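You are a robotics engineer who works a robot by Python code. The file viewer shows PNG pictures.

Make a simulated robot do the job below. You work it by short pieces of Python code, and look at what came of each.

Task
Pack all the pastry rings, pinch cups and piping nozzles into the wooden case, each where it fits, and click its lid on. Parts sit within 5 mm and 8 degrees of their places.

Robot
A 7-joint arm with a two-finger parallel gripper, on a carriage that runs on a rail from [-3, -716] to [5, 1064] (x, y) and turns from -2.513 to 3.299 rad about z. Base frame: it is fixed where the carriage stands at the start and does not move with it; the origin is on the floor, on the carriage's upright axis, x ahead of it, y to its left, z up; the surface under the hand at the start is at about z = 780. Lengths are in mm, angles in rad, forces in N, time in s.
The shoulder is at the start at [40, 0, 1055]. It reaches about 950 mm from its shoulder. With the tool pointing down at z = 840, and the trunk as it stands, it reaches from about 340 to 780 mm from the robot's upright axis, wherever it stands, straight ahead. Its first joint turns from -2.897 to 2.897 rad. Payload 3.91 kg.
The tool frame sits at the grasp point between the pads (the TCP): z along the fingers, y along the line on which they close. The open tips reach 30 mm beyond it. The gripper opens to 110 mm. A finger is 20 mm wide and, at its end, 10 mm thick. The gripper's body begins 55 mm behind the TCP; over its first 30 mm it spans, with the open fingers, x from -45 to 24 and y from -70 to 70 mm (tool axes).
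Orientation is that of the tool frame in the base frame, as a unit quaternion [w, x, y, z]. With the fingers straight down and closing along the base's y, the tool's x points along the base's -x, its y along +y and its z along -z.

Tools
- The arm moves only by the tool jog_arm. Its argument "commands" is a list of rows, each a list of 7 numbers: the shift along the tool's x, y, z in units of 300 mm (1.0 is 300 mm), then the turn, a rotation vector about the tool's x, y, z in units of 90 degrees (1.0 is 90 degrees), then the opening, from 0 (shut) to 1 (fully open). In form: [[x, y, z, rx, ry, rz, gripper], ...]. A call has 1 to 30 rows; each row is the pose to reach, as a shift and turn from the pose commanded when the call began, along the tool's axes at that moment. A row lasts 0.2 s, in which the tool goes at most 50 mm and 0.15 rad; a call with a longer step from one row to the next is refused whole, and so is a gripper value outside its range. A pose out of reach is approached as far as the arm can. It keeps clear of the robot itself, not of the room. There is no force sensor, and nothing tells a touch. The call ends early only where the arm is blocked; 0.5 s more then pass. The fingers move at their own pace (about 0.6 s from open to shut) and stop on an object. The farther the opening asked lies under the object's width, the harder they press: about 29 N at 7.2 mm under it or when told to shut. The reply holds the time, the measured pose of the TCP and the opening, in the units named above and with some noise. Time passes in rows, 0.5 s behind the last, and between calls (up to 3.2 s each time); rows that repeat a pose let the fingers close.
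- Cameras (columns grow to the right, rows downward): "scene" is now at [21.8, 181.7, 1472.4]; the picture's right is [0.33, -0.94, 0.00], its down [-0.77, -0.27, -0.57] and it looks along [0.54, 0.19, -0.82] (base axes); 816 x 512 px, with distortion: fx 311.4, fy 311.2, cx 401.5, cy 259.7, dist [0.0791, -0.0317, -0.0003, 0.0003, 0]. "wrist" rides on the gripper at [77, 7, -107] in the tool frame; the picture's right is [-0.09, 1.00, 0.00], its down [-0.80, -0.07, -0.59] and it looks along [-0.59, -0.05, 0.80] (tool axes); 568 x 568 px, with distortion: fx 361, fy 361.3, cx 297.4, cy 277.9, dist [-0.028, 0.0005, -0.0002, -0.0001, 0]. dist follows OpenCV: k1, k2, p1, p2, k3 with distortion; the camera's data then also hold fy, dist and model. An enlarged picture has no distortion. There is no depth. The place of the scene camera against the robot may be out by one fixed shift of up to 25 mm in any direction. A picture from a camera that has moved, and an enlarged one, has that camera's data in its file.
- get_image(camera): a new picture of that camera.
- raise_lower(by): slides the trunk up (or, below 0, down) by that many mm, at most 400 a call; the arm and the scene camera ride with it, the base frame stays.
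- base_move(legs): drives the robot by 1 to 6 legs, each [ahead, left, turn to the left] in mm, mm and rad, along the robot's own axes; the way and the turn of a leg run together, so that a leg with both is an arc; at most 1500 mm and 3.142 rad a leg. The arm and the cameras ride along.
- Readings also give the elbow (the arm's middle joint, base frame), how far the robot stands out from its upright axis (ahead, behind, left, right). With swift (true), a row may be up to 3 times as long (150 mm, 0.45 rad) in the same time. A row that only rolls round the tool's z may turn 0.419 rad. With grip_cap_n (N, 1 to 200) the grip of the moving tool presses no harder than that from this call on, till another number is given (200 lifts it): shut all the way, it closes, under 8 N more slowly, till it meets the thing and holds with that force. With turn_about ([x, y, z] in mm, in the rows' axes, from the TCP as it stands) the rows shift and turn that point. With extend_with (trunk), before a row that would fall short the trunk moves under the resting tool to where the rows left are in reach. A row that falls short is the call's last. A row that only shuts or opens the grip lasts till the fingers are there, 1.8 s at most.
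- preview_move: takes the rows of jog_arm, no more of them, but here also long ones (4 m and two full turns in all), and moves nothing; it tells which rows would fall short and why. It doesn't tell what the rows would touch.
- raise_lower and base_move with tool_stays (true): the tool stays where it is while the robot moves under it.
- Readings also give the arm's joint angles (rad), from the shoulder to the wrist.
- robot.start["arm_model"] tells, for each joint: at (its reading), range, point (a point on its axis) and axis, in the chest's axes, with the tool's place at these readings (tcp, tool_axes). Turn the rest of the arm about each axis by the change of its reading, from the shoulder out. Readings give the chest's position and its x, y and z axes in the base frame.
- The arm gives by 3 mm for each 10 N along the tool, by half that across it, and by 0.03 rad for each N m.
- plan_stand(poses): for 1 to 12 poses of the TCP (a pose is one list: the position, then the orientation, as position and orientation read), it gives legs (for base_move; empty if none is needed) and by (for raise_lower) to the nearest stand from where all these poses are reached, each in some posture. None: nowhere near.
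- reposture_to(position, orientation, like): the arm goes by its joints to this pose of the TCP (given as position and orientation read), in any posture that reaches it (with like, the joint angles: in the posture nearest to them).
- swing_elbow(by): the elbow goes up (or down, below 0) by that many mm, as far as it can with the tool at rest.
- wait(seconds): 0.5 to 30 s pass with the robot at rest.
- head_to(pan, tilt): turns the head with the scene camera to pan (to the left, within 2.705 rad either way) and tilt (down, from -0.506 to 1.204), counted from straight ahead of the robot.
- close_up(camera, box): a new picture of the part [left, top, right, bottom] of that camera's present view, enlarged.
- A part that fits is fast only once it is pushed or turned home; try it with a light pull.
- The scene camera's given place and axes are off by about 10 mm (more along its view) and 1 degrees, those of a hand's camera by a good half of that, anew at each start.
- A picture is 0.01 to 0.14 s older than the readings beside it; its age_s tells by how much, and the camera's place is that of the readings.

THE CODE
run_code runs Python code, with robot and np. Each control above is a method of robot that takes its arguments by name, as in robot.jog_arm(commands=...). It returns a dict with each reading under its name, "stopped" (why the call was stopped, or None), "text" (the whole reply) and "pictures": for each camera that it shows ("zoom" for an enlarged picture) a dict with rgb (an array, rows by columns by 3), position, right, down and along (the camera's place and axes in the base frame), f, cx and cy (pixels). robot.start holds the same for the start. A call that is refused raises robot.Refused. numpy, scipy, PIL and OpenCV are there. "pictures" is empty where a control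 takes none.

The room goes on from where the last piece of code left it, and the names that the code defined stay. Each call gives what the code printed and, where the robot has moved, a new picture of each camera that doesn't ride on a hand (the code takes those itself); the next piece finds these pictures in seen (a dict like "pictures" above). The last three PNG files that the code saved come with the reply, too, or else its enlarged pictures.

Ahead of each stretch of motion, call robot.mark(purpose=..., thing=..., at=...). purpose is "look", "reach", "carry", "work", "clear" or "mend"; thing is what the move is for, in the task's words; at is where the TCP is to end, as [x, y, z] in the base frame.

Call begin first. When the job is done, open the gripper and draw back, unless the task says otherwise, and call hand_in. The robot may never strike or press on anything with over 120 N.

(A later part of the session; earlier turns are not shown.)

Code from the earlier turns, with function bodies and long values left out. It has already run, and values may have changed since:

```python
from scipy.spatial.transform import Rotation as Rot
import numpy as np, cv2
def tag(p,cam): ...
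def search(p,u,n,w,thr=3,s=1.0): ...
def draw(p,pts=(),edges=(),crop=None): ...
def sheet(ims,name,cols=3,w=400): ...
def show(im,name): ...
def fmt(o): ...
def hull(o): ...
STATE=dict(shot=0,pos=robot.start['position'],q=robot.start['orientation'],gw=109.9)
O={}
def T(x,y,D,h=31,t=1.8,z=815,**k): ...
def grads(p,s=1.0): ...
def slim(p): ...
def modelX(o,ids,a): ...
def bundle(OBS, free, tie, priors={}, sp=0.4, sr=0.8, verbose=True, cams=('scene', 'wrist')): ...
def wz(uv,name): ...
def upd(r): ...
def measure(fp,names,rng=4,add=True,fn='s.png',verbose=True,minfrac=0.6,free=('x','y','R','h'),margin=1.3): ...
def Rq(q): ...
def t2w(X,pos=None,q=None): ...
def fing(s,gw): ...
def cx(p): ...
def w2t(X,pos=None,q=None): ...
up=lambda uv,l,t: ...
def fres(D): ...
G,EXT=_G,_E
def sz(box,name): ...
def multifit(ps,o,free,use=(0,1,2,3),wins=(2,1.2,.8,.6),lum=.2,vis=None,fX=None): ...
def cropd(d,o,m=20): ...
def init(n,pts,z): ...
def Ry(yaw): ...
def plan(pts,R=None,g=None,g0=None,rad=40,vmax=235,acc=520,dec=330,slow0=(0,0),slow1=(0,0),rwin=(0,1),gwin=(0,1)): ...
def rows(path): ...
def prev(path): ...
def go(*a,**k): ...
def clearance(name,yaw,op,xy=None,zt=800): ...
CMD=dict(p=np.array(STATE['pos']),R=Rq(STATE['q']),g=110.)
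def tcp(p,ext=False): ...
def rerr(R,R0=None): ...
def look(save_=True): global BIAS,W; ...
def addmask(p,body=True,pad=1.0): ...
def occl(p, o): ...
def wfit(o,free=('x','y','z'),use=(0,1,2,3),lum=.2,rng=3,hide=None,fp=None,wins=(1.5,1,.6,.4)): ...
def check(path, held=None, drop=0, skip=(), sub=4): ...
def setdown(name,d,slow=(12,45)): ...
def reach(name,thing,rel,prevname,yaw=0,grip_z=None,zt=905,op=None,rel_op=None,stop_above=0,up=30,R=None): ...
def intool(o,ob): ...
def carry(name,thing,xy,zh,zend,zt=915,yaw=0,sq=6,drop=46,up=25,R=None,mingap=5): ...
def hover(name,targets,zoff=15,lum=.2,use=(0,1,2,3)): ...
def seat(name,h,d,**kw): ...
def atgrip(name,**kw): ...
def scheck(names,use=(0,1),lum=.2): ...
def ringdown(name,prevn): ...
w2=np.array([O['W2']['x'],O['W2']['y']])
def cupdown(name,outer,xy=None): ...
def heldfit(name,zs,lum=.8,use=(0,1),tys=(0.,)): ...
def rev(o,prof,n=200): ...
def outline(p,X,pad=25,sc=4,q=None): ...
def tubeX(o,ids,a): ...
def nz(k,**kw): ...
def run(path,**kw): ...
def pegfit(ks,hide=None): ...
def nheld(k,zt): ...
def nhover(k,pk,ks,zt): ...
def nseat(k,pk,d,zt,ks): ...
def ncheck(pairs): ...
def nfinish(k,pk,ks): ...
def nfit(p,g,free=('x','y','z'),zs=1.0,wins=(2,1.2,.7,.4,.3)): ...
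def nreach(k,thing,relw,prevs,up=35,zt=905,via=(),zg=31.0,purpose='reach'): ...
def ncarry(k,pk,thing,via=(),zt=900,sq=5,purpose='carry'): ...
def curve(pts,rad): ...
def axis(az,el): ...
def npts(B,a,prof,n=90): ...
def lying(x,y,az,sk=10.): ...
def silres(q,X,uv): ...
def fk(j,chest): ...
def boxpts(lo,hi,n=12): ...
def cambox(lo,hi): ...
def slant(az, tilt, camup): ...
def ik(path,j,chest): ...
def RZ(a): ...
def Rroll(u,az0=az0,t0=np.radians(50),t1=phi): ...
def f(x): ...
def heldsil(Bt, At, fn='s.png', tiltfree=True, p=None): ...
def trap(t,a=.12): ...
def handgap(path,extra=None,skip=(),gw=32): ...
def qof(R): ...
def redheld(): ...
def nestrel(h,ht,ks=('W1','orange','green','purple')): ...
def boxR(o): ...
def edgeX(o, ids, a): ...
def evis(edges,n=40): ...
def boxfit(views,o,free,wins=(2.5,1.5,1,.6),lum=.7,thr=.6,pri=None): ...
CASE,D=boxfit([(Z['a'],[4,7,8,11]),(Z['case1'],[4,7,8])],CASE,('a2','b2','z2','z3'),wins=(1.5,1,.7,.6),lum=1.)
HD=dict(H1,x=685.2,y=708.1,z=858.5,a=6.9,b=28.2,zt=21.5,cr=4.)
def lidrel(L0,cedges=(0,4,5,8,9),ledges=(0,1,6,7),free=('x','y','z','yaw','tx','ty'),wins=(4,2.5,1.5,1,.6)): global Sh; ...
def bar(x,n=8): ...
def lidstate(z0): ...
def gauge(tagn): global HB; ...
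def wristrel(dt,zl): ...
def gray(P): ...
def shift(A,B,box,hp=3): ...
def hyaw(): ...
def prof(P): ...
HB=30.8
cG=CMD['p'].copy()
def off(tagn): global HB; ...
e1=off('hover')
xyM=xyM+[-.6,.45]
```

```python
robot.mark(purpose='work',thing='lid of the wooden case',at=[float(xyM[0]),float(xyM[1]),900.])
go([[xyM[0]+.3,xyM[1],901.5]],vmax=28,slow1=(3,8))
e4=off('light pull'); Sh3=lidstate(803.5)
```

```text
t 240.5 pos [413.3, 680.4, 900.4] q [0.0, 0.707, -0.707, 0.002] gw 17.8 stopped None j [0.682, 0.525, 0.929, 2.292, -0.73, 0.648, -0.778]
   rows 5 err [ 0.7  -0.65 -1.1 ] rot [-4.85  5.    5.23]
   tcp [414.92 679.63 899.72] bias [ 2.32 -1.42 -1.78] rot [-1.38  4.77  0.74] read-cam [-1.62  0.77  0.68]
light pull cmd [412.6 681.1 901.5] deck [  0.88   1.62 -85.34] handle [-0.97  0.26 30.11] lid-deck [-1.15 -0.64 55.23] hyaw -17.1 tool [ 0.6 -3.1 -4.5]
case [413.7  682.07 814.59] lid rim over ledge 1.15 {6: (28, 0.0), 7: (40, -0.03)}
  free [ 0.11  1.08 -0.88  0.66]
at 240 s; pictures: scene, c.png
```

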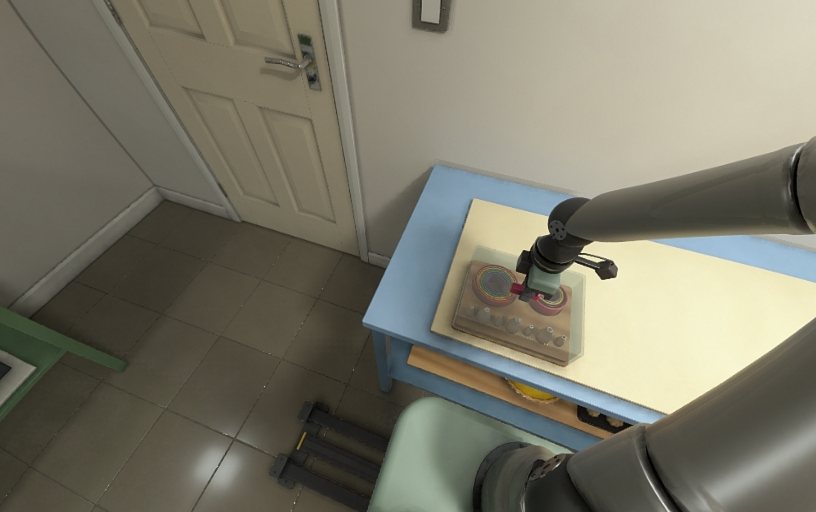

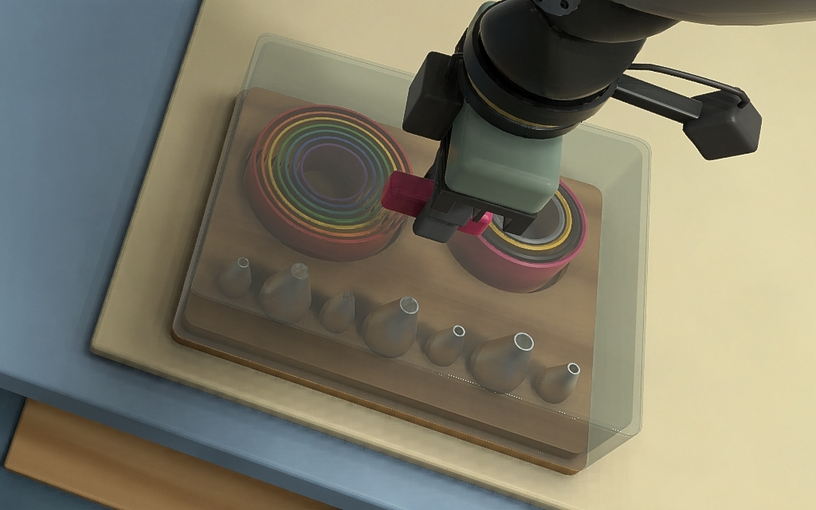

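```python
xyM=np.array([412.4,681.1]); c=CMD['p'].copy()
robot.mark(purpose='mend',thing='lid of the wooden case',at=[float(xyM[0]),float(xyM[1]),903.5])
go([[xyM[0],xyM[1],c[2]+72]],vmax=130,slow0=(10,40))
go([[xyM[0],xyM[1],903.5]],vmax=110,slow1=(15,28))
e5=off('over seat')
```

```text
t 241.7 pos [412.2, 680.9, 970.8] q [0.0, 0.707, -0.707, 0.002] gw 17.8 stopped None j [0.892, 0.394, 1.162, 2.243, -0.517, 0.801, -0.958]
   rows 5 err [-0.2 -0.2 -2.7] rot [-4.85  5.    5.23]
t 243.8 pos [412.7, 680.6, 900.5] q [-0.001, 0.707, -0.707, 0.001] gw 17.8 stopped None j [0.686, 0.522, 0.932, 2.292, -0.728, 0.649, -0.782]
   rows 7 err [ 0.3 -0.5 -3. ] rot [-2.02  4.99  5.24]
   tcp [414.5  679.34 900.53] bias [ 2.1  -1.76 -2.97] rot [-1.31  4.56  1.23] read-cam [-1.8   1.26 -0.03]
over seat cmd [412.4 681.1 903.5] deck [  0.88   1.73 -86.22] handle [-0.98  0.26 30.13] lid-deck [-1.14 -0.75 56.09] hyaw -16.5 tool [ 0.7 -3.3 -4. ]
at 244 s; pictures: scene, 794_zoom.png, 795_zoom.png, 796_zoom.png
```

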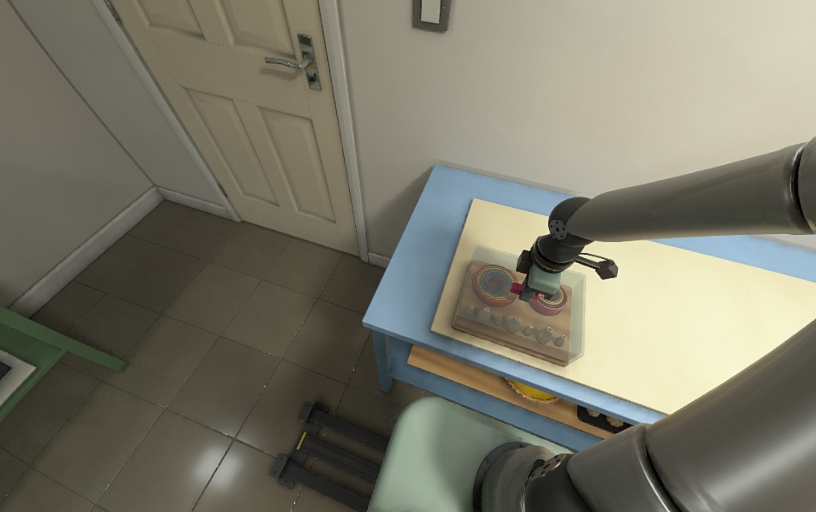

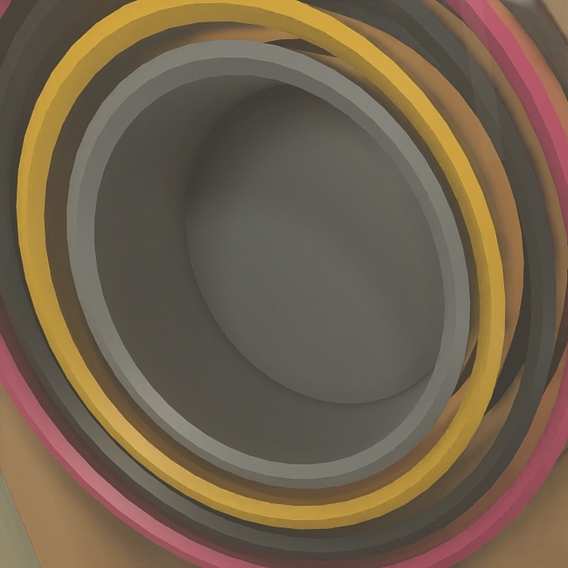

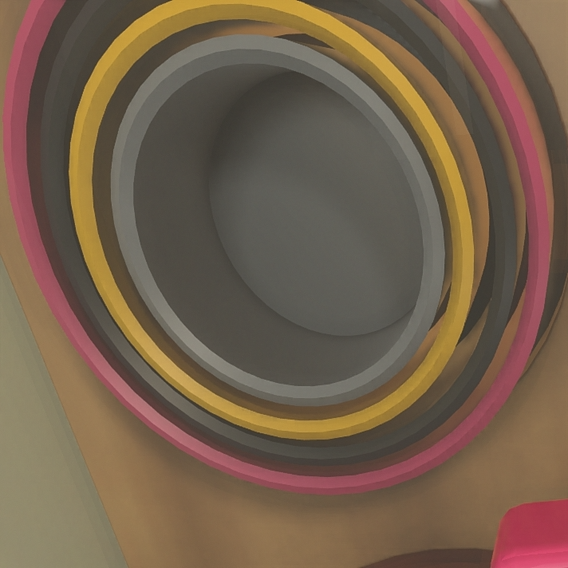

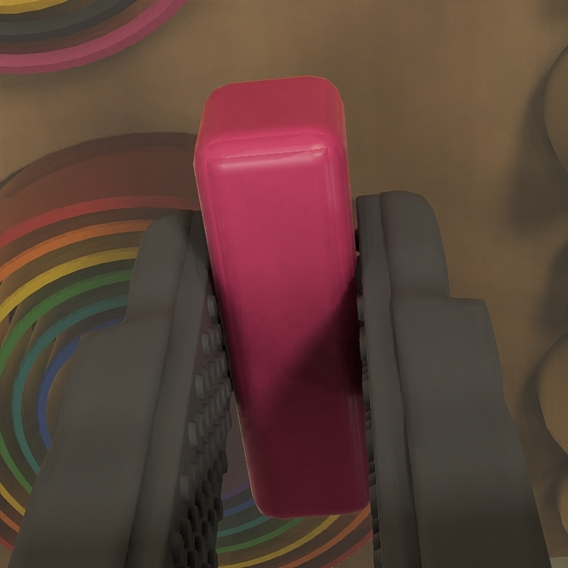

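```python
xyM=xyM+[.3,.1]
robot.mark(purpose='work',thing='lid of the wooden case',at=[float(xyM[0]),float(xyM[1]),899.])
go([[xyM[0],xyM[1],903.],[xyM[0],xyM[1],886.2]],rad=.3,vmax=22)
e6=off('pressed')
```

```text
t 245.0 pos [413.5, 681.8, 899.9] q [0.0, 0.707, -0.707, 0.001] gw 17.8 stopped None j [0.67, 0.534, 0.918, 2.285, -0.735, 0.649, -0.775]
   rows 5 err [ 0.8  0.6 13.7] rot [-3.43  6.41  5.24]
   tcp [413.59 679.12 896.46] bias [ 0.89 -2.08 10.26] rot [-0.51  8.23  0.23] read-cam [-0.09  2.68  3.44]
pressed cmd [412.7 681.2 886.2] deck [  0.17   1.4  -84.11] handle [-0.98  0.19 30.12] lid-deck [-0.36 -0.42 54.  ] hyaw -17.2 tool [ 1.5  0.4 -5. ]
at 245 s; pictures: scene, 802_zoom.png, 803_zoom.png, 804_zoom.png
```

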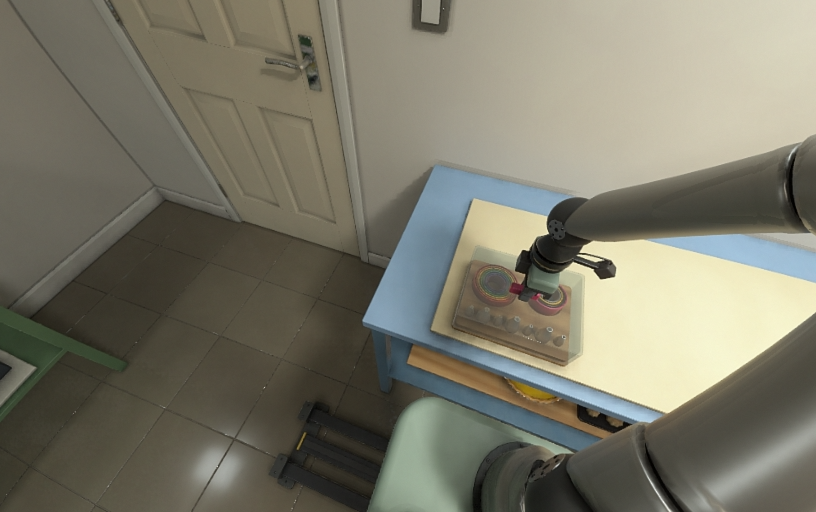

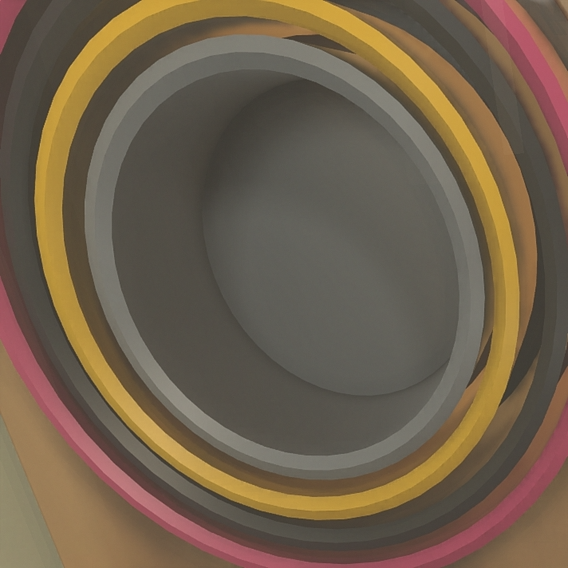

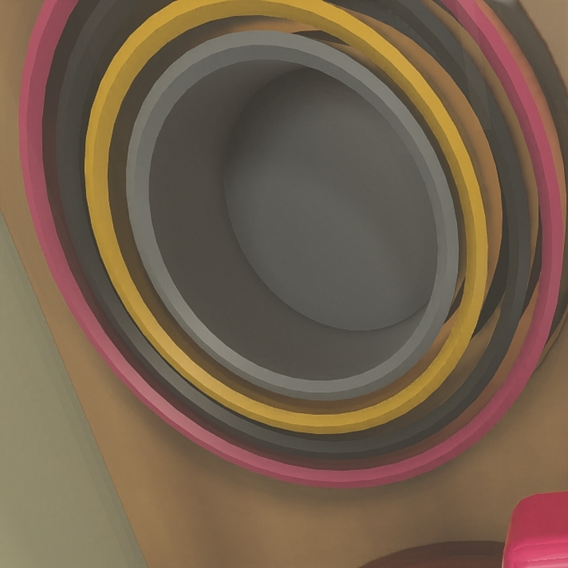

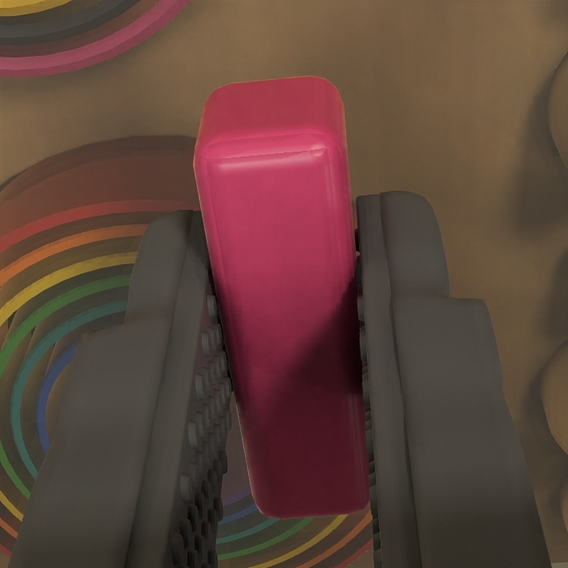

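```python
robot.mark(purpose='clear',thing='lid of the wooden case',at=[float(xyM[0]),float(xyM[1]),903.])
run([(CMD['p'].copy(),CMD['R'],30.)])
e7=off('opened')
assert STATE['gw']>22, STATE['gw']
go([[xyM[0],xyM[1],903.]],vmax=30)
HB=32.
e8=off('eased'); Sh4=lidstate(803.5)
```

```text
t 245.6 pos [418.9, 681.7, 899.4] q [0.001, -0.707, 0.708, -0.003] gw 28.7 stopped None j [0.667, 0.538, 0.915, 2.274, -0.738, 0.651, -0.775]
   rows 1 err [ 6.2  0.5 13.2] rot [-4.85  2.18  3.81]
   tcp [420.3  679.42 897.96] bias [ 7.6  -1.78 11.76] rot [0.24 1.84 2.51] read-cam [-1.4   2.28  1.44]
opened cmd [412.7 681.2 886.2] deck [ -4.41   1.45 -83.94] handle [-0.85  2.73 29.89] lid-deck [ 1.68 -0.6  54.05] hyaw 11.8 tool [ 2.3 -6.  -2.7]
t 246.8 pos [412.7, 680.3, 902.3] q [0.0, -0.706, 0.708, -0.002] gw 29.7 stopped None j [0.684, 0.52, 0.93, 2.288, -0.719, 0.653, -0.789]
   rows 4 err [ 0.  -0.9 -0.7] rot [-4.83  5.    2.4 ]
   tcp [414.92 679.05 901.88] bias [ 2.22 -2.15 -1.12] rot [-0.43  6.48  2.25] read-cam [-2.22  1.25  0.42]
eased cmd [412.7 681.2 903. ] deck [  0.33   1.61 -87.31] handle [-1.04  0.29 33.21] lid-deck [-0.62 -0.57 54.1 ] hyaw 0.6 tool [ 1.6 -1.3 -3. ]
case [413.59 682.16 814.59] lid rim over ledge -0.14 {6: (31, 0.25), 7: (39, -0.27)}
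  free [ 0.91 -0.69 -2.39 -0.1 ]
at 247 s; pictures: scene, c.png
```

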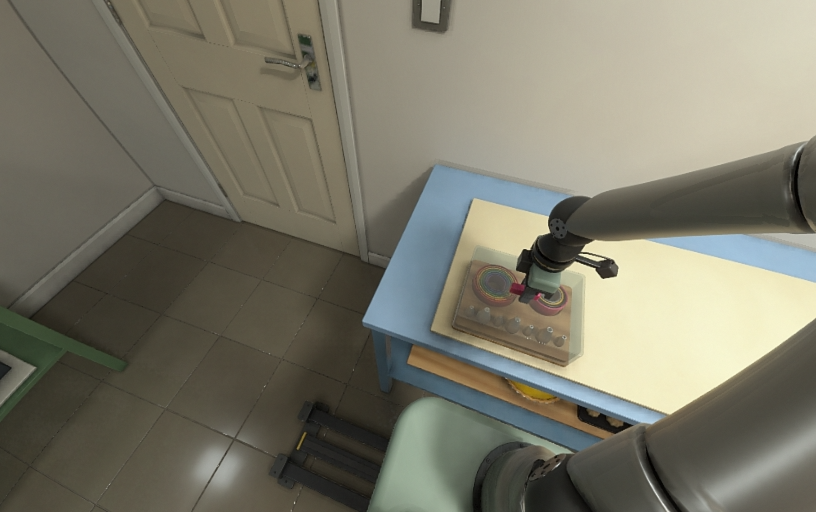

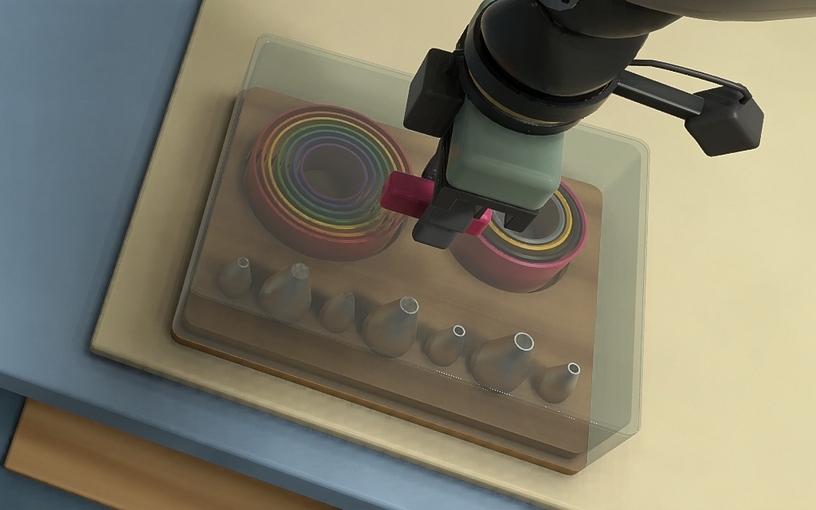

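```python
c=CMD['p'].copy()
robot.mark(purpose='work',thing='lid of the wooden case',at=[float(c[0]),float(c[1]),float(c[2]+5)])
run([(c,CMD['R'],0.)],grip_cap_n=2.5)
print('gw',STATE['gw'])
if STATE['gw']<20.5:
    go([c+[0,0,5.]],vmax=10)
    HB=35.7
    e9=off('light pull'); Sh5=lidstate(803.5)
```

```text
t 248.2 pos [412.7, 680.4, 902.4] q [0.0, -0.706, 0.708, -0.001] gw 18.1 stopped None j [0.682, 0.52, 0.93, 2.288, -0.719, 0.653, -0.789]
   rows 1 err [ 0.  -0.8 -0.6] rot [-3.42  6.41  2.41]
gw 18.1
t 249.4 pos [413.9, 680.5, 906.9] q [0.003, -0.706, 0.708, -0.002] gw 18.3 stopped None j [0.712, 0.518, 0.963, 2.29, -0.724, 0.661, -0.784]
   rows 3 err [ 1.2 -0.7 -1.1] rot [-0.6   0.75  2.41]
   tcp [414.64 678.84 904.89] bias [ 1.94 -2.36 -3.11] rot [0.46 1.07 1.74] read-cam [-0.74  1.66  2.01]
light pull cmd [412.7 681.2 908. ] deck [  0.9    1.81 -91.04] handle [-0.88  0.42 33.31] lid-deck [-1.32 -0.93 57.73] hyaw -12.6 tool [ 2.5 -6.8 -3.5]
case [413.68 682.15 814.59] lid rim over ledge 3.88 {6: (31, 0.14), 7: (40, -0.17)}
  free [ 0.43  3.64 -1.18  0.57]
at 249 s; pictures: scene, c.png
```

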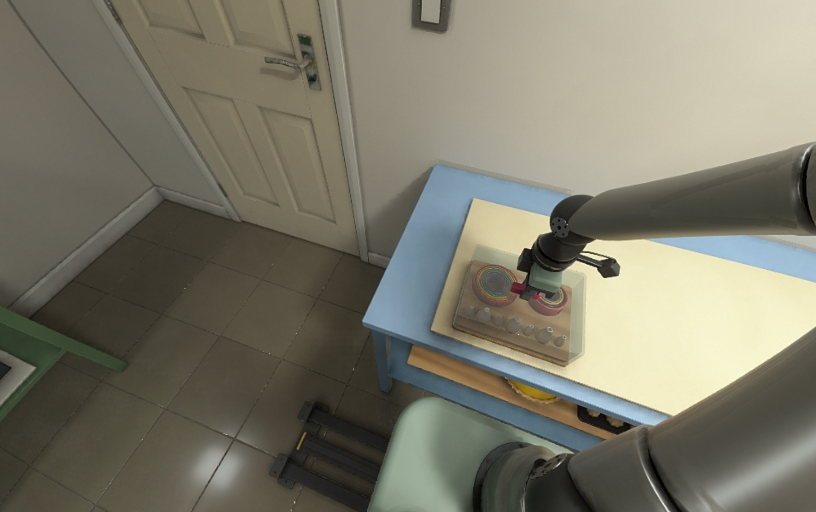

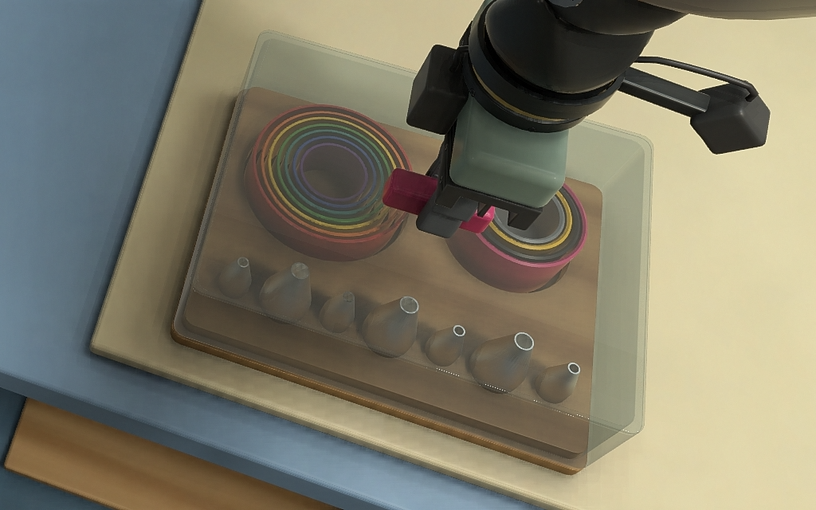

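```python
robot.mark(purpose='mend',thing='lid of the wooden case',at=[float(v) for v in CMD['p']])
c=CMD['p'].copy()
run([(c,CMD['R'],0.)]*2,grip_cap_n=1.)
e10=off('cap 1 N')
print(STATE['r']['text'])
```

```text
t 249.9 pos [413.9, 680.5, 906.8] q [0.003, -0.706, 0.708, -0.002] gw 18.3 stopped None j [0.712, 0.518, 0.962, 2.29, -0.724, 0.661, -0.784]
   rows 2 err [ 1.2 -0.7 -1.2] rot [-0.6   0.75  2.41]
   tcp [414.65 678.74 904.79] bias [ 1.95 -2.46 -3.21] rot [0.46 1.01 1.62] read-cam [-0.75  1.76  2.01]
cap 1 N cmd [412.7 681.2 908. ] deck [  0.85   1.83 -90.93] handle [-0.88  0.43 33.3 ] lid-deck [-1.27 -0.95 57.63] hyaw -12.8 tool [ 2.5 -6.8 -3.6]
time_s: 249.9
position: [413.9, 680.5, 906.8]
orientation: [0.003, -0.706, 0.708, -0.002]
grip_width: 18.3
joint angles: [0.712, 0.518, 0.962, 2.29, -0.724, 0.661, -0.784]
elbow: [217.4, 527.3, 1374.6]
joints allow a turn about the tool's z of: [5.585, -2.618]
trunk travel left (down, up): [-502.0, 88.0]
robot x, y, heading: [1.8, 637.0, -0.001]
stands out: [468.0, 209.0, 636.0, 1564.0]
chest position: [3.4, 639.4, 1056.6]
chest axes: [[1.0, -0.0039, -0.0001], [0.0039, 1.0, 0.0], [0.0001, 0.0, 1.0]]
head pan, tilt: [0.34, 0.965]
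at 250 s; pictures: scene, 839_zoom.png, 840_zoom.png, 841_zoom.png
```

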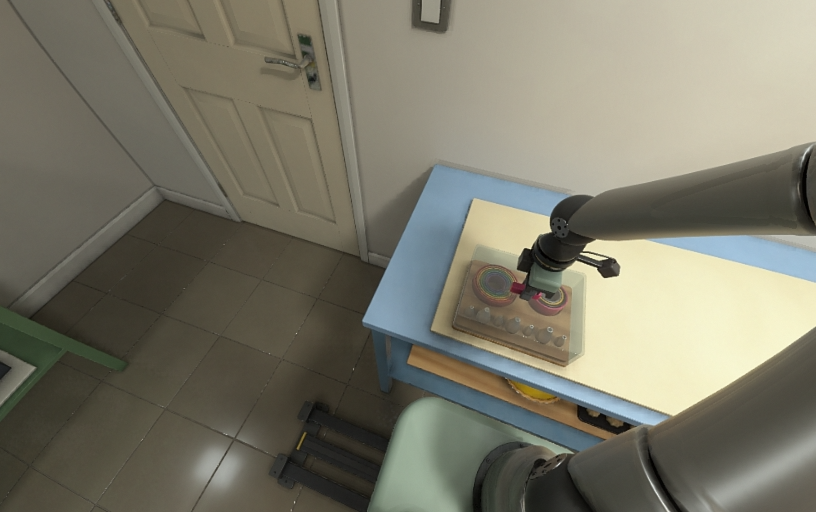

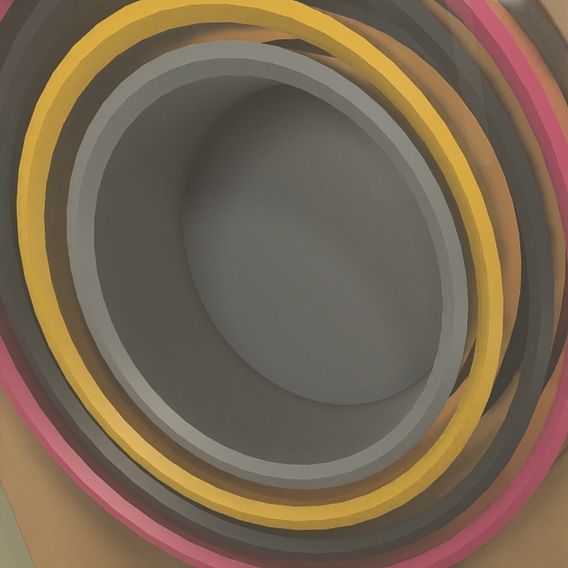

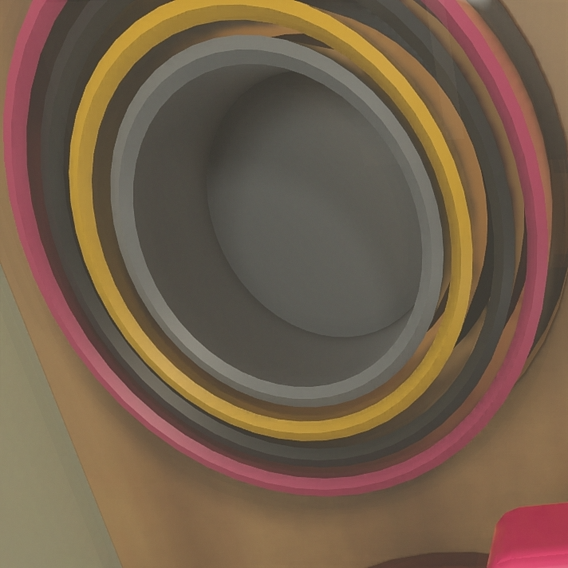

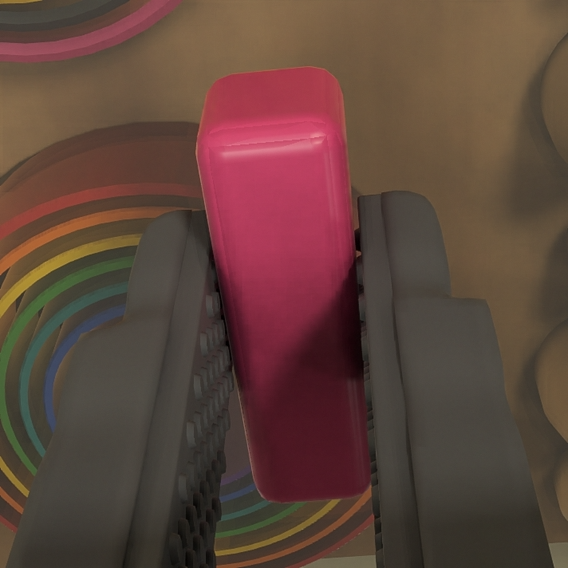

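```python
xyM=np.array([412.7,681.35]); c=CMD['p'].copy()
robot.mark(purpose='mend',thing='lid of the wooden case',at=[float(xyM[0]),float(xyM[1]),906.5])
run([(c,CMD['R'],0.)]+plan([[xyM[0],xyM[1],c[2]+68]],vmax=130,slow0=(10,40)),grip_cap_n=200)
go([[xyM[0],xyM[1],906.6]],vmax=110,slow1=(15,28))
e11=off('over seat')
```

```text
t 251.5 pos [413.7, 680.9, 975.1] q [0.002, -0.706, 0.708, -0.002] gw 17.7 stopped None j [0.902, 0.386, 1.171, 2.239, -0.503, 0.805, -0.969]
   rows 6 err [ 1.   -0.45 -0.9 ] rot [-2.01  2.17  2.41]
t 253.1 pos [412.9, 680.2, 904.6] q [0.002, -0.706, 0.708, -0.002] gw 17.7 stopped None j [0.693, 0.513, 0.941, 2.29, -0.712, 0.653, -0.794]
   rows 7 err [ 0.2  -1.15 -2.  ] rot [-2.01  2.17  2.41]
   tcp [415.37 680.21 904.76] bias [ 2.67 -1.14 -1.84] rot [0.18 1.81 1.55] read-cam [-2.47 -0.01 -0.16]
over seat cmd [412.7 681.4 906.6] deck [  0.51   1.32 -89.61] handle [-0.93  0.3  33.41] lid-deck [-0.81 -0.39 56.2 ] hyaw -9.1 tool [ 2.2 -6.  -3.7]
at 253 s; pictures: scene, 849_zoom.png, 850_zoom.png, 851_zoom.png
```

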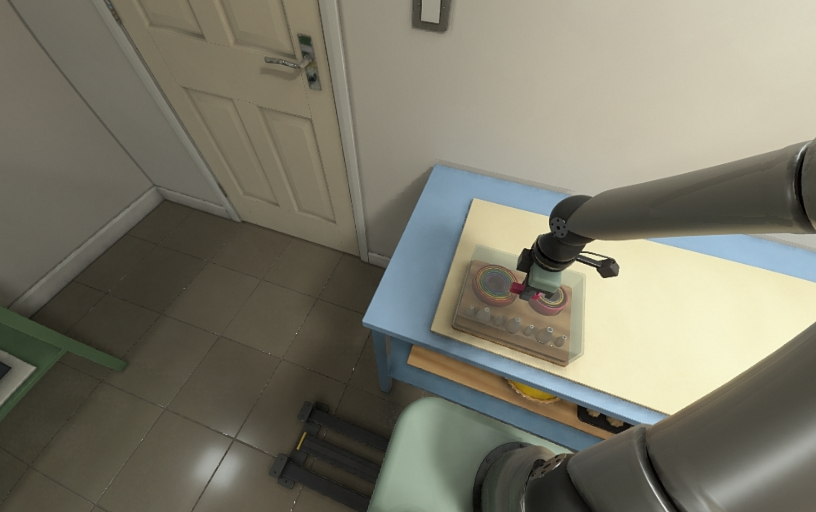

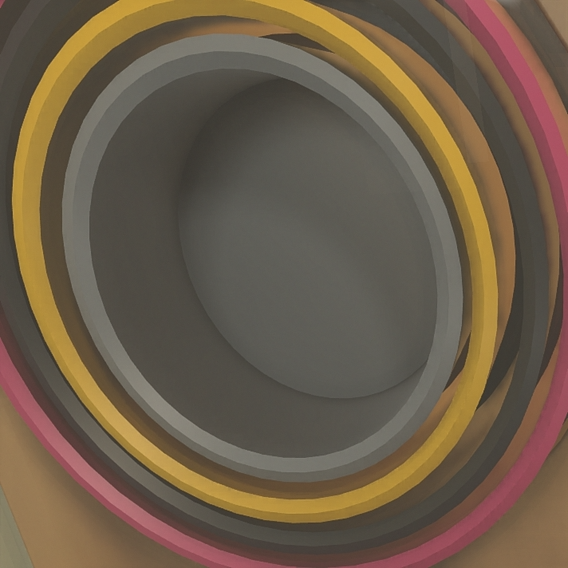

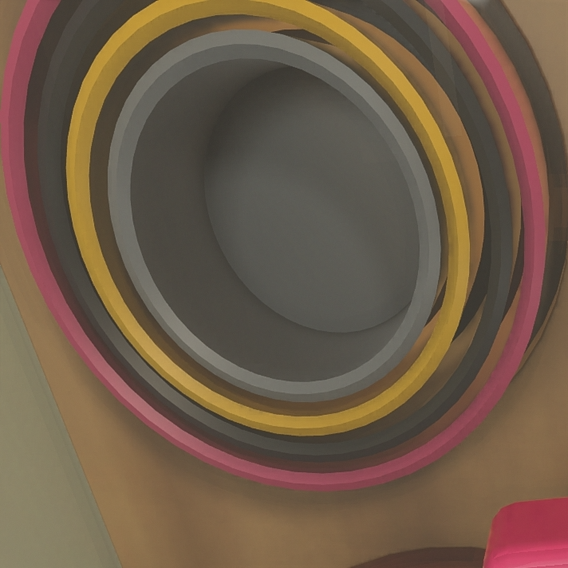

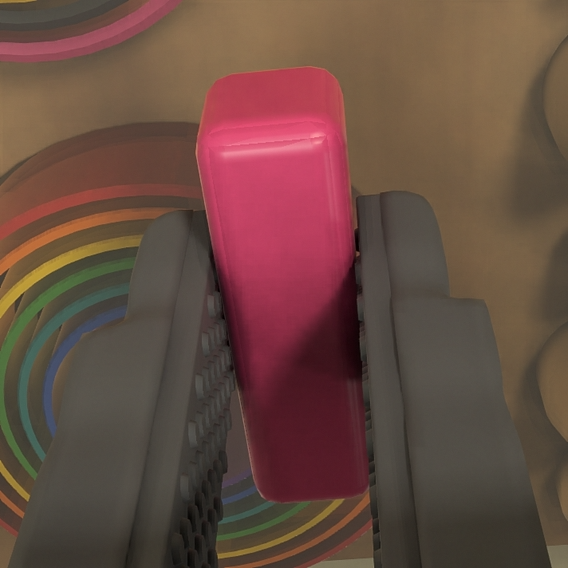

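```python
robot.mark(purpose='work',thing='lid of the wooden case',at=[float(xyM[0]),float(xyM[1]),899.])
for z_ in (903.,900.,896.5,892.5):
    go([[xyM[0],xyM[1],z_]],vmax=20)
    e12=off('press %.1f'%z_)
    if e12[2]<54.45: break
```

```text
t 253.7 pos [412.8, 680.5, 903.1] q [0.0, -0.706, 0.708, -0.002] gw 17.7 stopped None j [0.688, 0.518, 0.935, 2.286, -0.716, 0.656, -0.791]
   rows 2 err [ 0.1  -0.85  0.1 ] rot [-4.83  5.    2.4 ]
   tcp [413.09 679.39 903.13] bias [ 0.39 -1.96  0.13] rot [-1.04  7.2   2.93] read-cam [-0.29  1.11 -0.03]
press 903.0 cmd [412.7 681.4 903. ] deck [  0.35   1.23 -88.5 ] handle [-0.96  0.18 33.45] lid-deck [-0.53 -0.26 55.05] hyaw -8.9 tool [ 1.  -0.6 -2.3]
t 254.1 pos [412.7, 680.6, 902.8] q [0.0, -0.706, 0.708, -0.002] gw 17.7 stopped None j [0.684, 0.52, 0.934, 2.286, -0.717, 0.656, -0.789]
   rows 1 err [ 0.   -0.75  2.8 ] rot [-4.83  5.    2.4 ]
   tcp [413.07 679.48 902.83] bias [ 0.37 -1.87  2.83] rot [-1.12  6.44  2.91] read-cam [-0.37  1.12 -0.03]
press 900.0 cmd [412.7 681.4 900. ] deck [  0.43   1.2  -88.22] handle [-0.96  0.2  33.45] lid-deck [-0.63 -0.24 54.77] hyaw -6.8 tool [ 0.9 -1.4 -2.3]
t 254.5 pos [413.1, 681.2, 901.2] q [0.001, -0.706, 0.708, -0.001] gw 17.7 stopped None j [0.682, 0.522, 0.93, 2.286, -0.719, 0.654, -0.787]
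   rows 1 err [ 0.4  -0.15  4.7 ] rot [-2.01  5.    2.41]
   tcp [413.47 679.42 902.77] bias [ 0.77 -1.93  6.27] rot [-0.68  4.97  2.36] read-cam [-0.37  1.78 -1.57]
press 896.5 cmd [412.7 681.4 896.5] deck [  0.45   1.47 -87.28] handle [-0.95  0.23 33.41] lid-deck [-0.67 -0.52 53.87] hyaw -6.8 tool [ 1.3 -2.8 -2.9]
at 255 s; pictures: scene, 871_zoom.png, 872_zoom.png, 873_zoom.png
```

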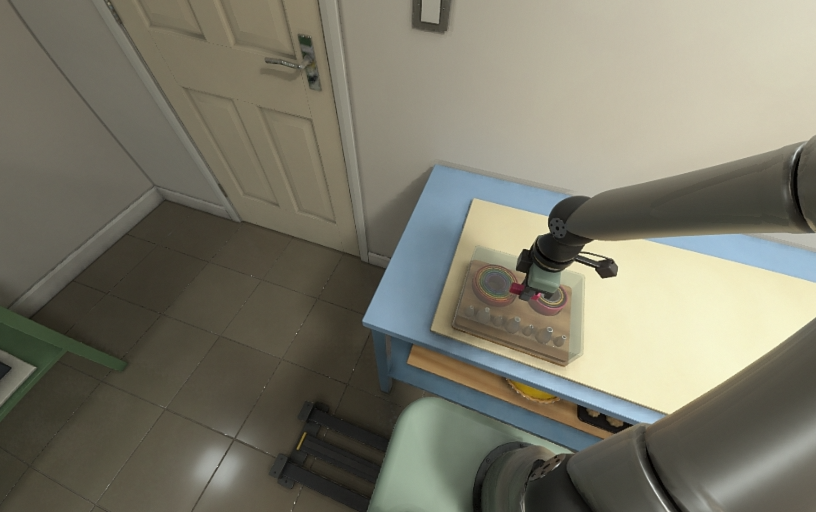

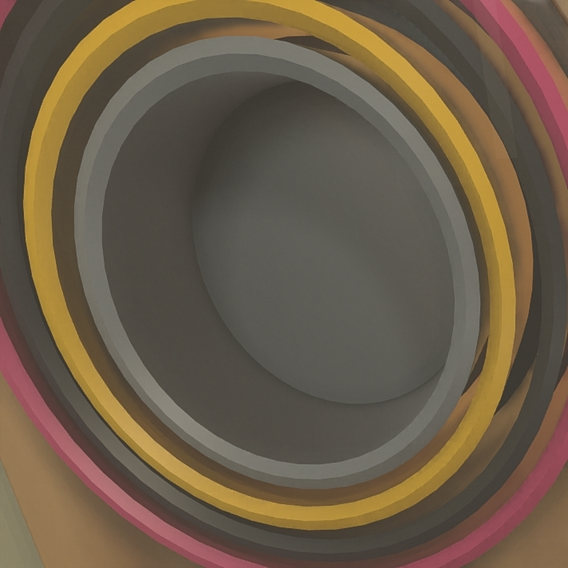

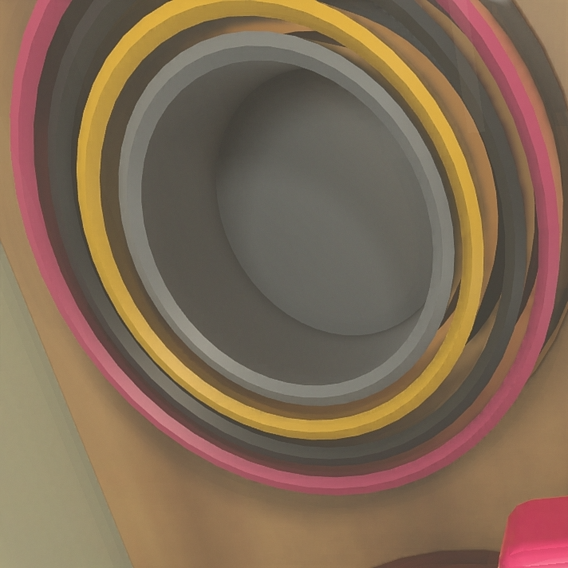

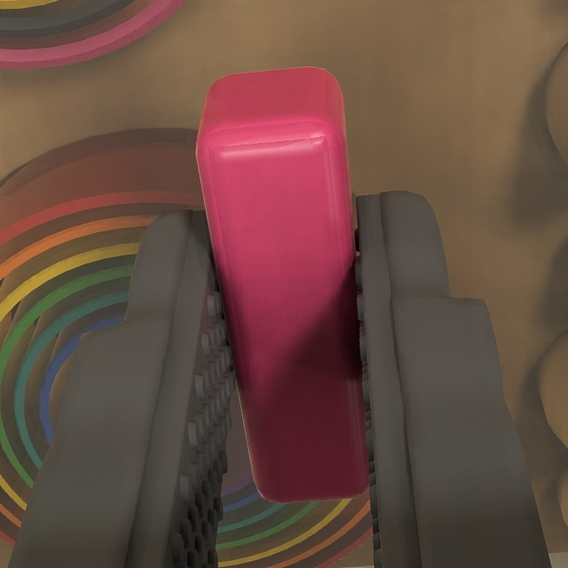

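```python
go([[xyM[0],xyM[1],885.5]],g0=23,vmax=22)
HB=30.1
e13=off('pressed home')
go([[xyM[0],xyM[1],902.5]],vmax=30)
HB=32.3
e14=off('eased'); Sh6=lidstate(803.5)
```

```text
t 255.8 pos [414.0, 681.9, 900.2] q [0.001, -0.706, 0.708, -0.002] gw 22.7 stopped None j [0.667, 0.531, 0.915, 2.285, -0.733, 0.648, -0.777]
   rows 4 err [ 1.3   0.55 14.7 ] rot [-3.42  3.59  2.4 ]
   tcp [414.99 678.77 898.3 ] bias [ 2.29 -2.58 12.8 ] rot [-2.96  4.59  1.39] read-cam [-0.99  3.13  1.9 ]
pressed home cmd [412.7 681.4 885.5] deck [  0.55   1.58 -83.71] handle [-1.2   0.25 29.94] lid-deck [-0.8  -0.38 53.77] hyaw -0.5 tool [-1.  -3.2 -3.8]
t 256.9 pos [411.9, 680.7, 901.5] q [0.0, -0.706, 0.708, -0.002] gw 22.7 stopped None j [0.691, 0.527, 0.941, 2.288, -0.73, 0.656, -0.778]
   rows 4 err [-0.8  -0.65 -1.  ] rot [-4.83  5.    2.4 ]
   tcp [414.37 679.56 900.51] bias [ 1.67 -1.79 -1.99] rot [-0.11  4.97 -0.18] read-cam [-2.47  1.14  0.99]
eased cmd [412.7 681.4 902.5] deck [  0.63   1.56 -86.04] handle [-1.08  0.05 32.13] lid-deck [-0.68 -0.48 53.91] hyaw -1.0 tool [ 1.9 -2.9 -5.4]
case [413.68 682.14 814.59] lid rim over ledge -0.13 {6: (31, 0.15), 7: (38, -0.23)}
  free [ 0.94 -0.65 -3.16  4.41]
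at 257 s; pictures: scene, c.png
```

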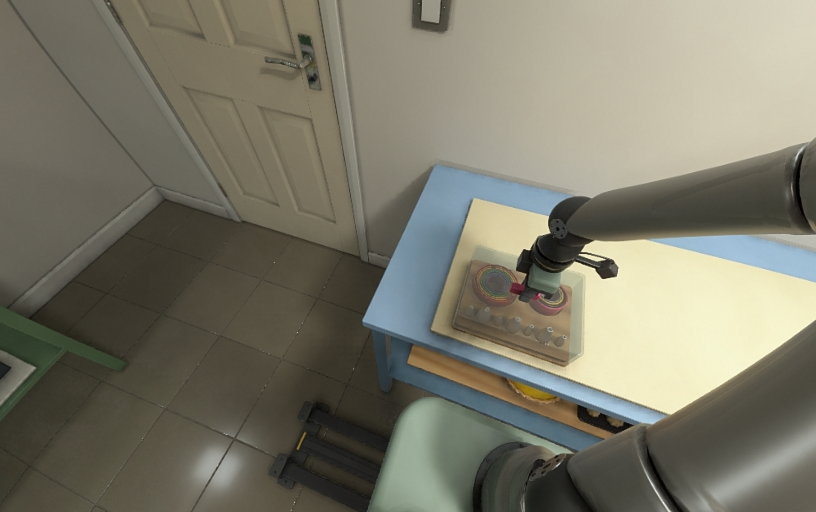

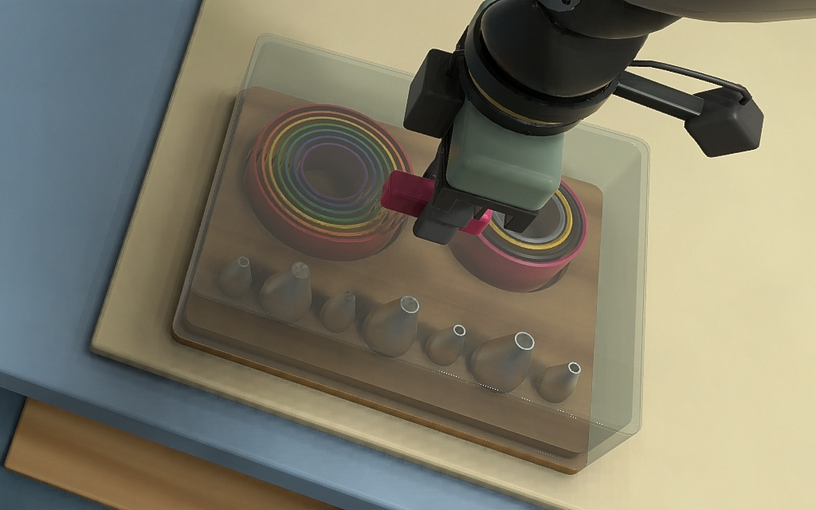

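```python
c=CMD['p'].copy()
robot.mark(purpose='work',thing='lid of the wooden case',at=[float(c[0]),float(c[1]),float(c[2]+4)])
run([(c,CMD['R'],0.)],grip_cap_n=1.)
print('gw',STATE['gw'])
if STATE['gw']<19.5:
    go([c+[0,0,4.]],vmax=8)
    HB=34.
    e15=off('light pull'); Sh7=lidstate(803.5)
```

```text
t 258.2 pos [412.2, 680.6, 901.8] q [0.001, -0.706, 0.708, -0.001] gw 17.9 stopped None j [0.691, 0.527, 0.941, 2.288, -0.73, 0.656, -0.78]
   rows 1 err [-0.5  -0.75 -0.7 ] rot [-2.01  5.    2.41]
gw 17.9
t 259.1 pos [413.3, 679.3, 903.5] q [0.0, -0.706, 0.708, -0.002] gw 17.9 stopped None j [0.7, 0.52, 0.949, 2.286, -0.719, 0.663, -0.789]
   rows 3 err [ 0.6  -2.05 -3.  ] rot [-4.83  5.    2.4 ]
   tcp [414.79 679.66 903.71] bias [ 2.09 -1.69 -2.79] rot [-1.3   6.33  2.87] read-cam [-1.49 -0.36 -0.21]
light pull cmd [412.7 681.4 906.5] deck [  0.56   2.03 -89.58] handle [-1.29  0.29 33.23] lid-deck [-0.86 -0.74 56.35] hyaw -10.4 tool [ 0.7 -1.5 -2.4]
case [413.66 682.31 814.59] lid rim over ledge 2.21 {6: (31, 0.02), 7: (40, -0.11)}
  free [ 0.34  2.2  -2.42  6.89]
at 259 s; pictures: scene, c.png
```

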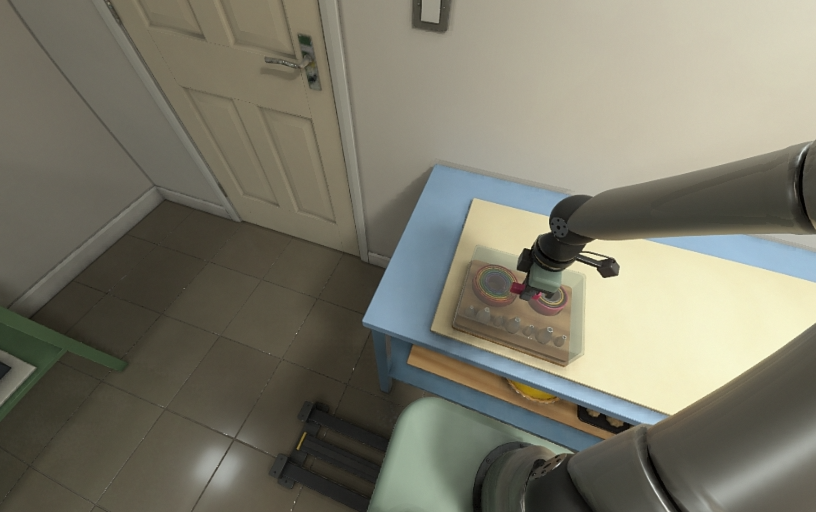

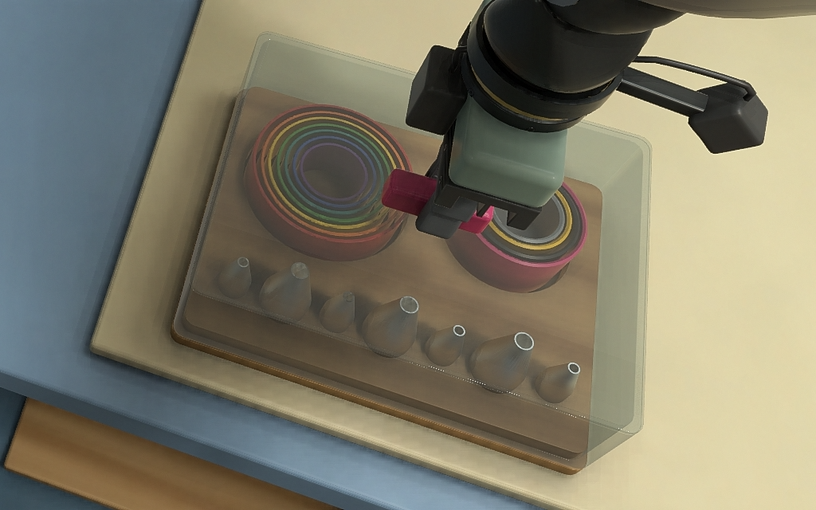

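```python
xyM=np.array([412.7,681.25]); c=CMD['p'].copy()
robot.mark(purpose='mend',thing='lid of the wooden case',at=[float(xyM[0]),float(xyM[1]),906.5])
run([(c,CMD['R'],0.)]+plan([[xyM[0],xyM[1],c[2]+105]],vmax=170,slow0=(10,40)),grip_cap_n=200)
go([[xyM[0],xyM[1],906.8]],vmax=140,slow1=(15,28))
e16=off('over seat')
```

```text
t 260.9 pos [413.3, 680.0, 1009.8] q [0.0, -0.706, 0.708, -0.002] gw 17.6 stopped None j [1.016, 0.319, 1.285, 2.196, -0.401, 0.892, -1.059]
   rows 7 err [ 0.6  -1.25 -1.7 ] rot [-4.83  5.    2.4 ]
t 262.8 pos [413.1, 680.6, 905.4] q [0.0, -0.706, 0.708, -0.002] gw 17.6 stopped None j [0.693, 0.513, 0.941, 2.288, -0.709, 0.658, -0.798]
   rows 8 err [ 0.4  -0.65 -1.4 ] rot [-4.83  5.    2.4 ]
   tcp [414.51 679.8  904.14] bias [ 1.81 -1.45 -2.66] rot [-0.95  6.11  2.85] read-cam [-1.41  0.8   1.26]
over seat cmd [412.7 681.2 906.8] deck [  0.79   1.85 -90.08] handle [-1.31  0.19 33.28] lid-deck [-0.98 -0.54 56.79] hyaw -8.2 tool [ 1.1 -1.7 -2.4]
at 263 s; pictures: scene, 910_zoom.png, 911_zoom.png, 912_zoom.png
```

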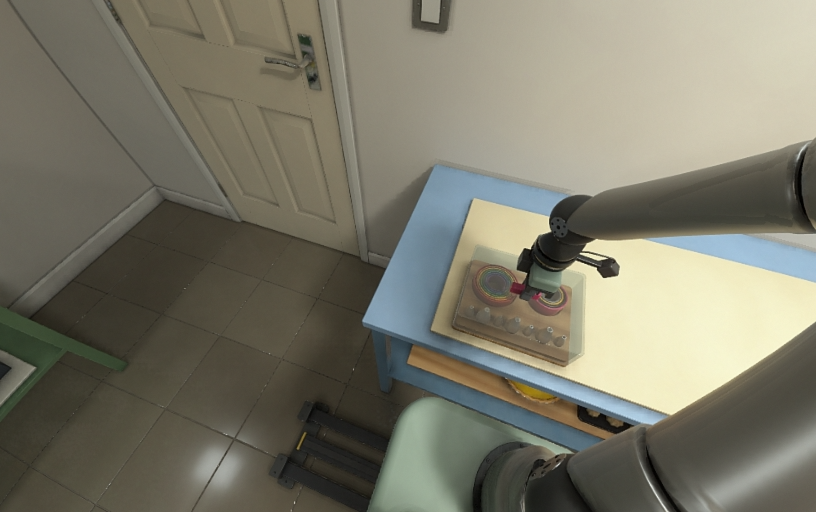

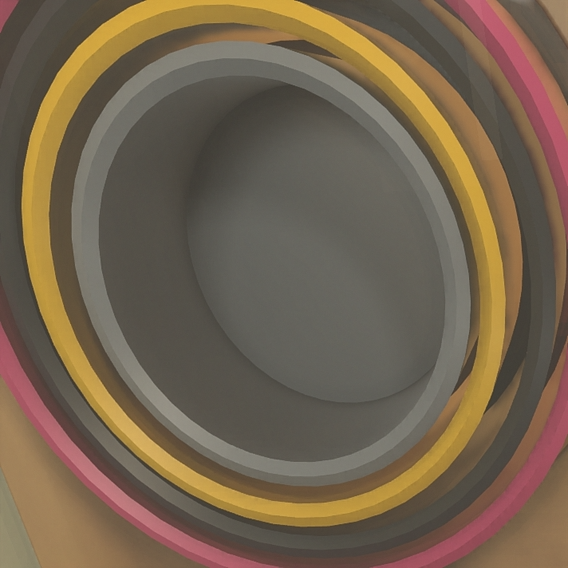

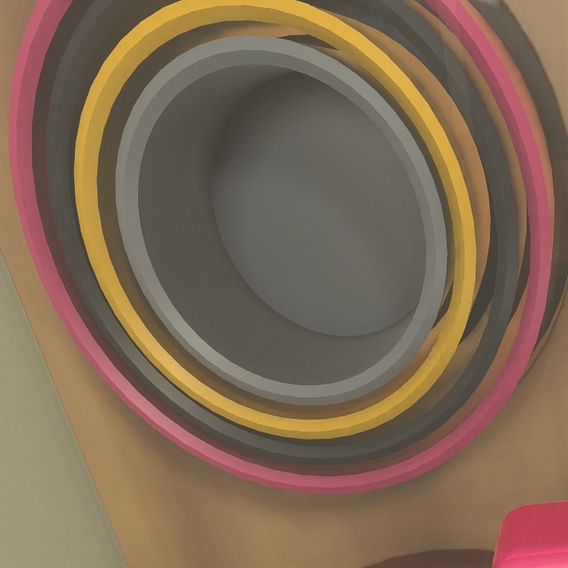

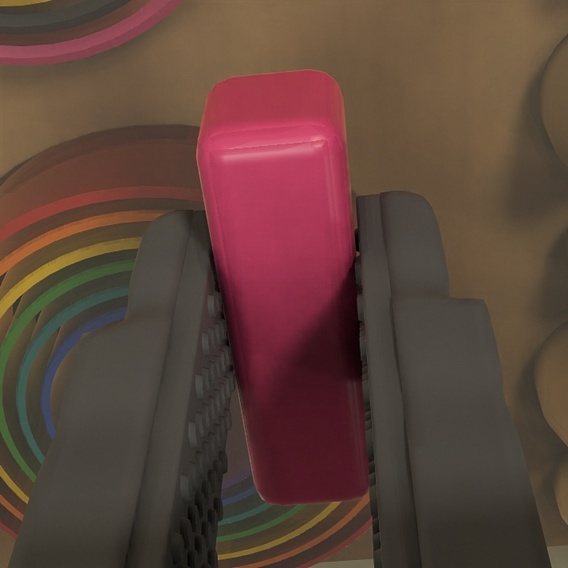

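```python
xyM=xyM+[.15,0]
robot.mark(purpose='work',thing='lid of the wooden case',at=[float(xyM[0]),float(xyM[1]),899.])
go([[xyM[0],xyM[1],895.8]],vmax=20)
e17=off('clicked?')
if e17[2]<54.4:
    go([[xyM[0],xyM[1],885.4]],g0=23,vmax=22)
    HB=30.1
    e18=off('pressed home')
    robot.mark(purpose='clear',thing='lid of the wooden case',at=[float(xyM[0]),float(xyM[1]),903.])
    go([[xyM[0],xyM[1],903.]],vmax=35)
    HB=32.6
    e19=off('eased'); Sh8=lidstate(803.5)
```

```text
t 263.7 pos [413.4, 679.7, 902.5] q [0.0, -0.706, 0.708, -0.002] gw 17.6 stopped None j [0.681, 0.524, 0.927, 2.285, -0.719, 0.654, -0.789]
   rows 3 err [ 0.55 -1.55  6.7 ] rot [-4.83  5.    2.4 ]
   tcp [413.82 680.14 901.33] bias [ 0.97 -1.11  5.53] rot [0.39 8.01 2.76] read-cam [-0.42 -0.44  1.17]
clicked? cmd [412.8 681.2 895.8] deck [  0.32   1.91 -87.35] handle [-1.26  0.18 33.18] lid-deck [-0.49 -0.65 54.17] hyaw -5.7 tool [ 2.4  0.2 -2.5]
t 264.5 pos [413.8, 681.3, 898.8] q [0.0, -0.707, 0.707, -0.001] gw 32.0 stopped stopped in row 1: the arm was blocked; the commanded pose is now the measured one j [0.677, 0.527, 0.922, 2.286, -0.724, 0.649, -0.789]
   rows 4 err [ 0.95  0.05 13.4 ] rot [-3.43  6.41  5.24]
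time_s: 264.5
position: [413.8, 681.3, 898.8]
orientation: [0.0, -0.707, 0.707, -0.001]
grip_width: 32.0
joint angles: [0.677, 0.527, 0.922, 2.286, -0.724, 0.649, -0.789]
elbow: [228.6, 526.1, 1373.9]
joints allow a turn about the tool's z of: [5.585, -2.618]
trunk travel left (down, up): [-502.0, 88.0]
robot x, y, heading: [1.8, 637.0, -0.001]
stands out: [471.0, 209.0, 636.0, 1564.0]
chest position: [2.6, 639.5, 1056.3]
chest axes: [[1.0, -0.0039, 0.0001], [0.0039, 1.0, 0.0], [-0.0001, 0.0, 1.0]]
head pan, tilt: [0.34, 0.965]
stopped in row 1: the arm was blocked; the commanded pose is now the measured one
Traceback (most recent call last):
  File "code142", line 6, in <module>
    go([[xyM[0],xyM[1],885.4]],g0=23,vmax=22)
    ~~^^^^^^^^^^^^^^^^^^^^^^^^^^^^^^^^^^^^^^^
  File "code50", line 15, in run
    return _run0(path,**kw)
RuntimeError: stopped
at 265 s; pictures: scene, 918_zoom.png, 919_zoom.png, 920_zoom.png
```

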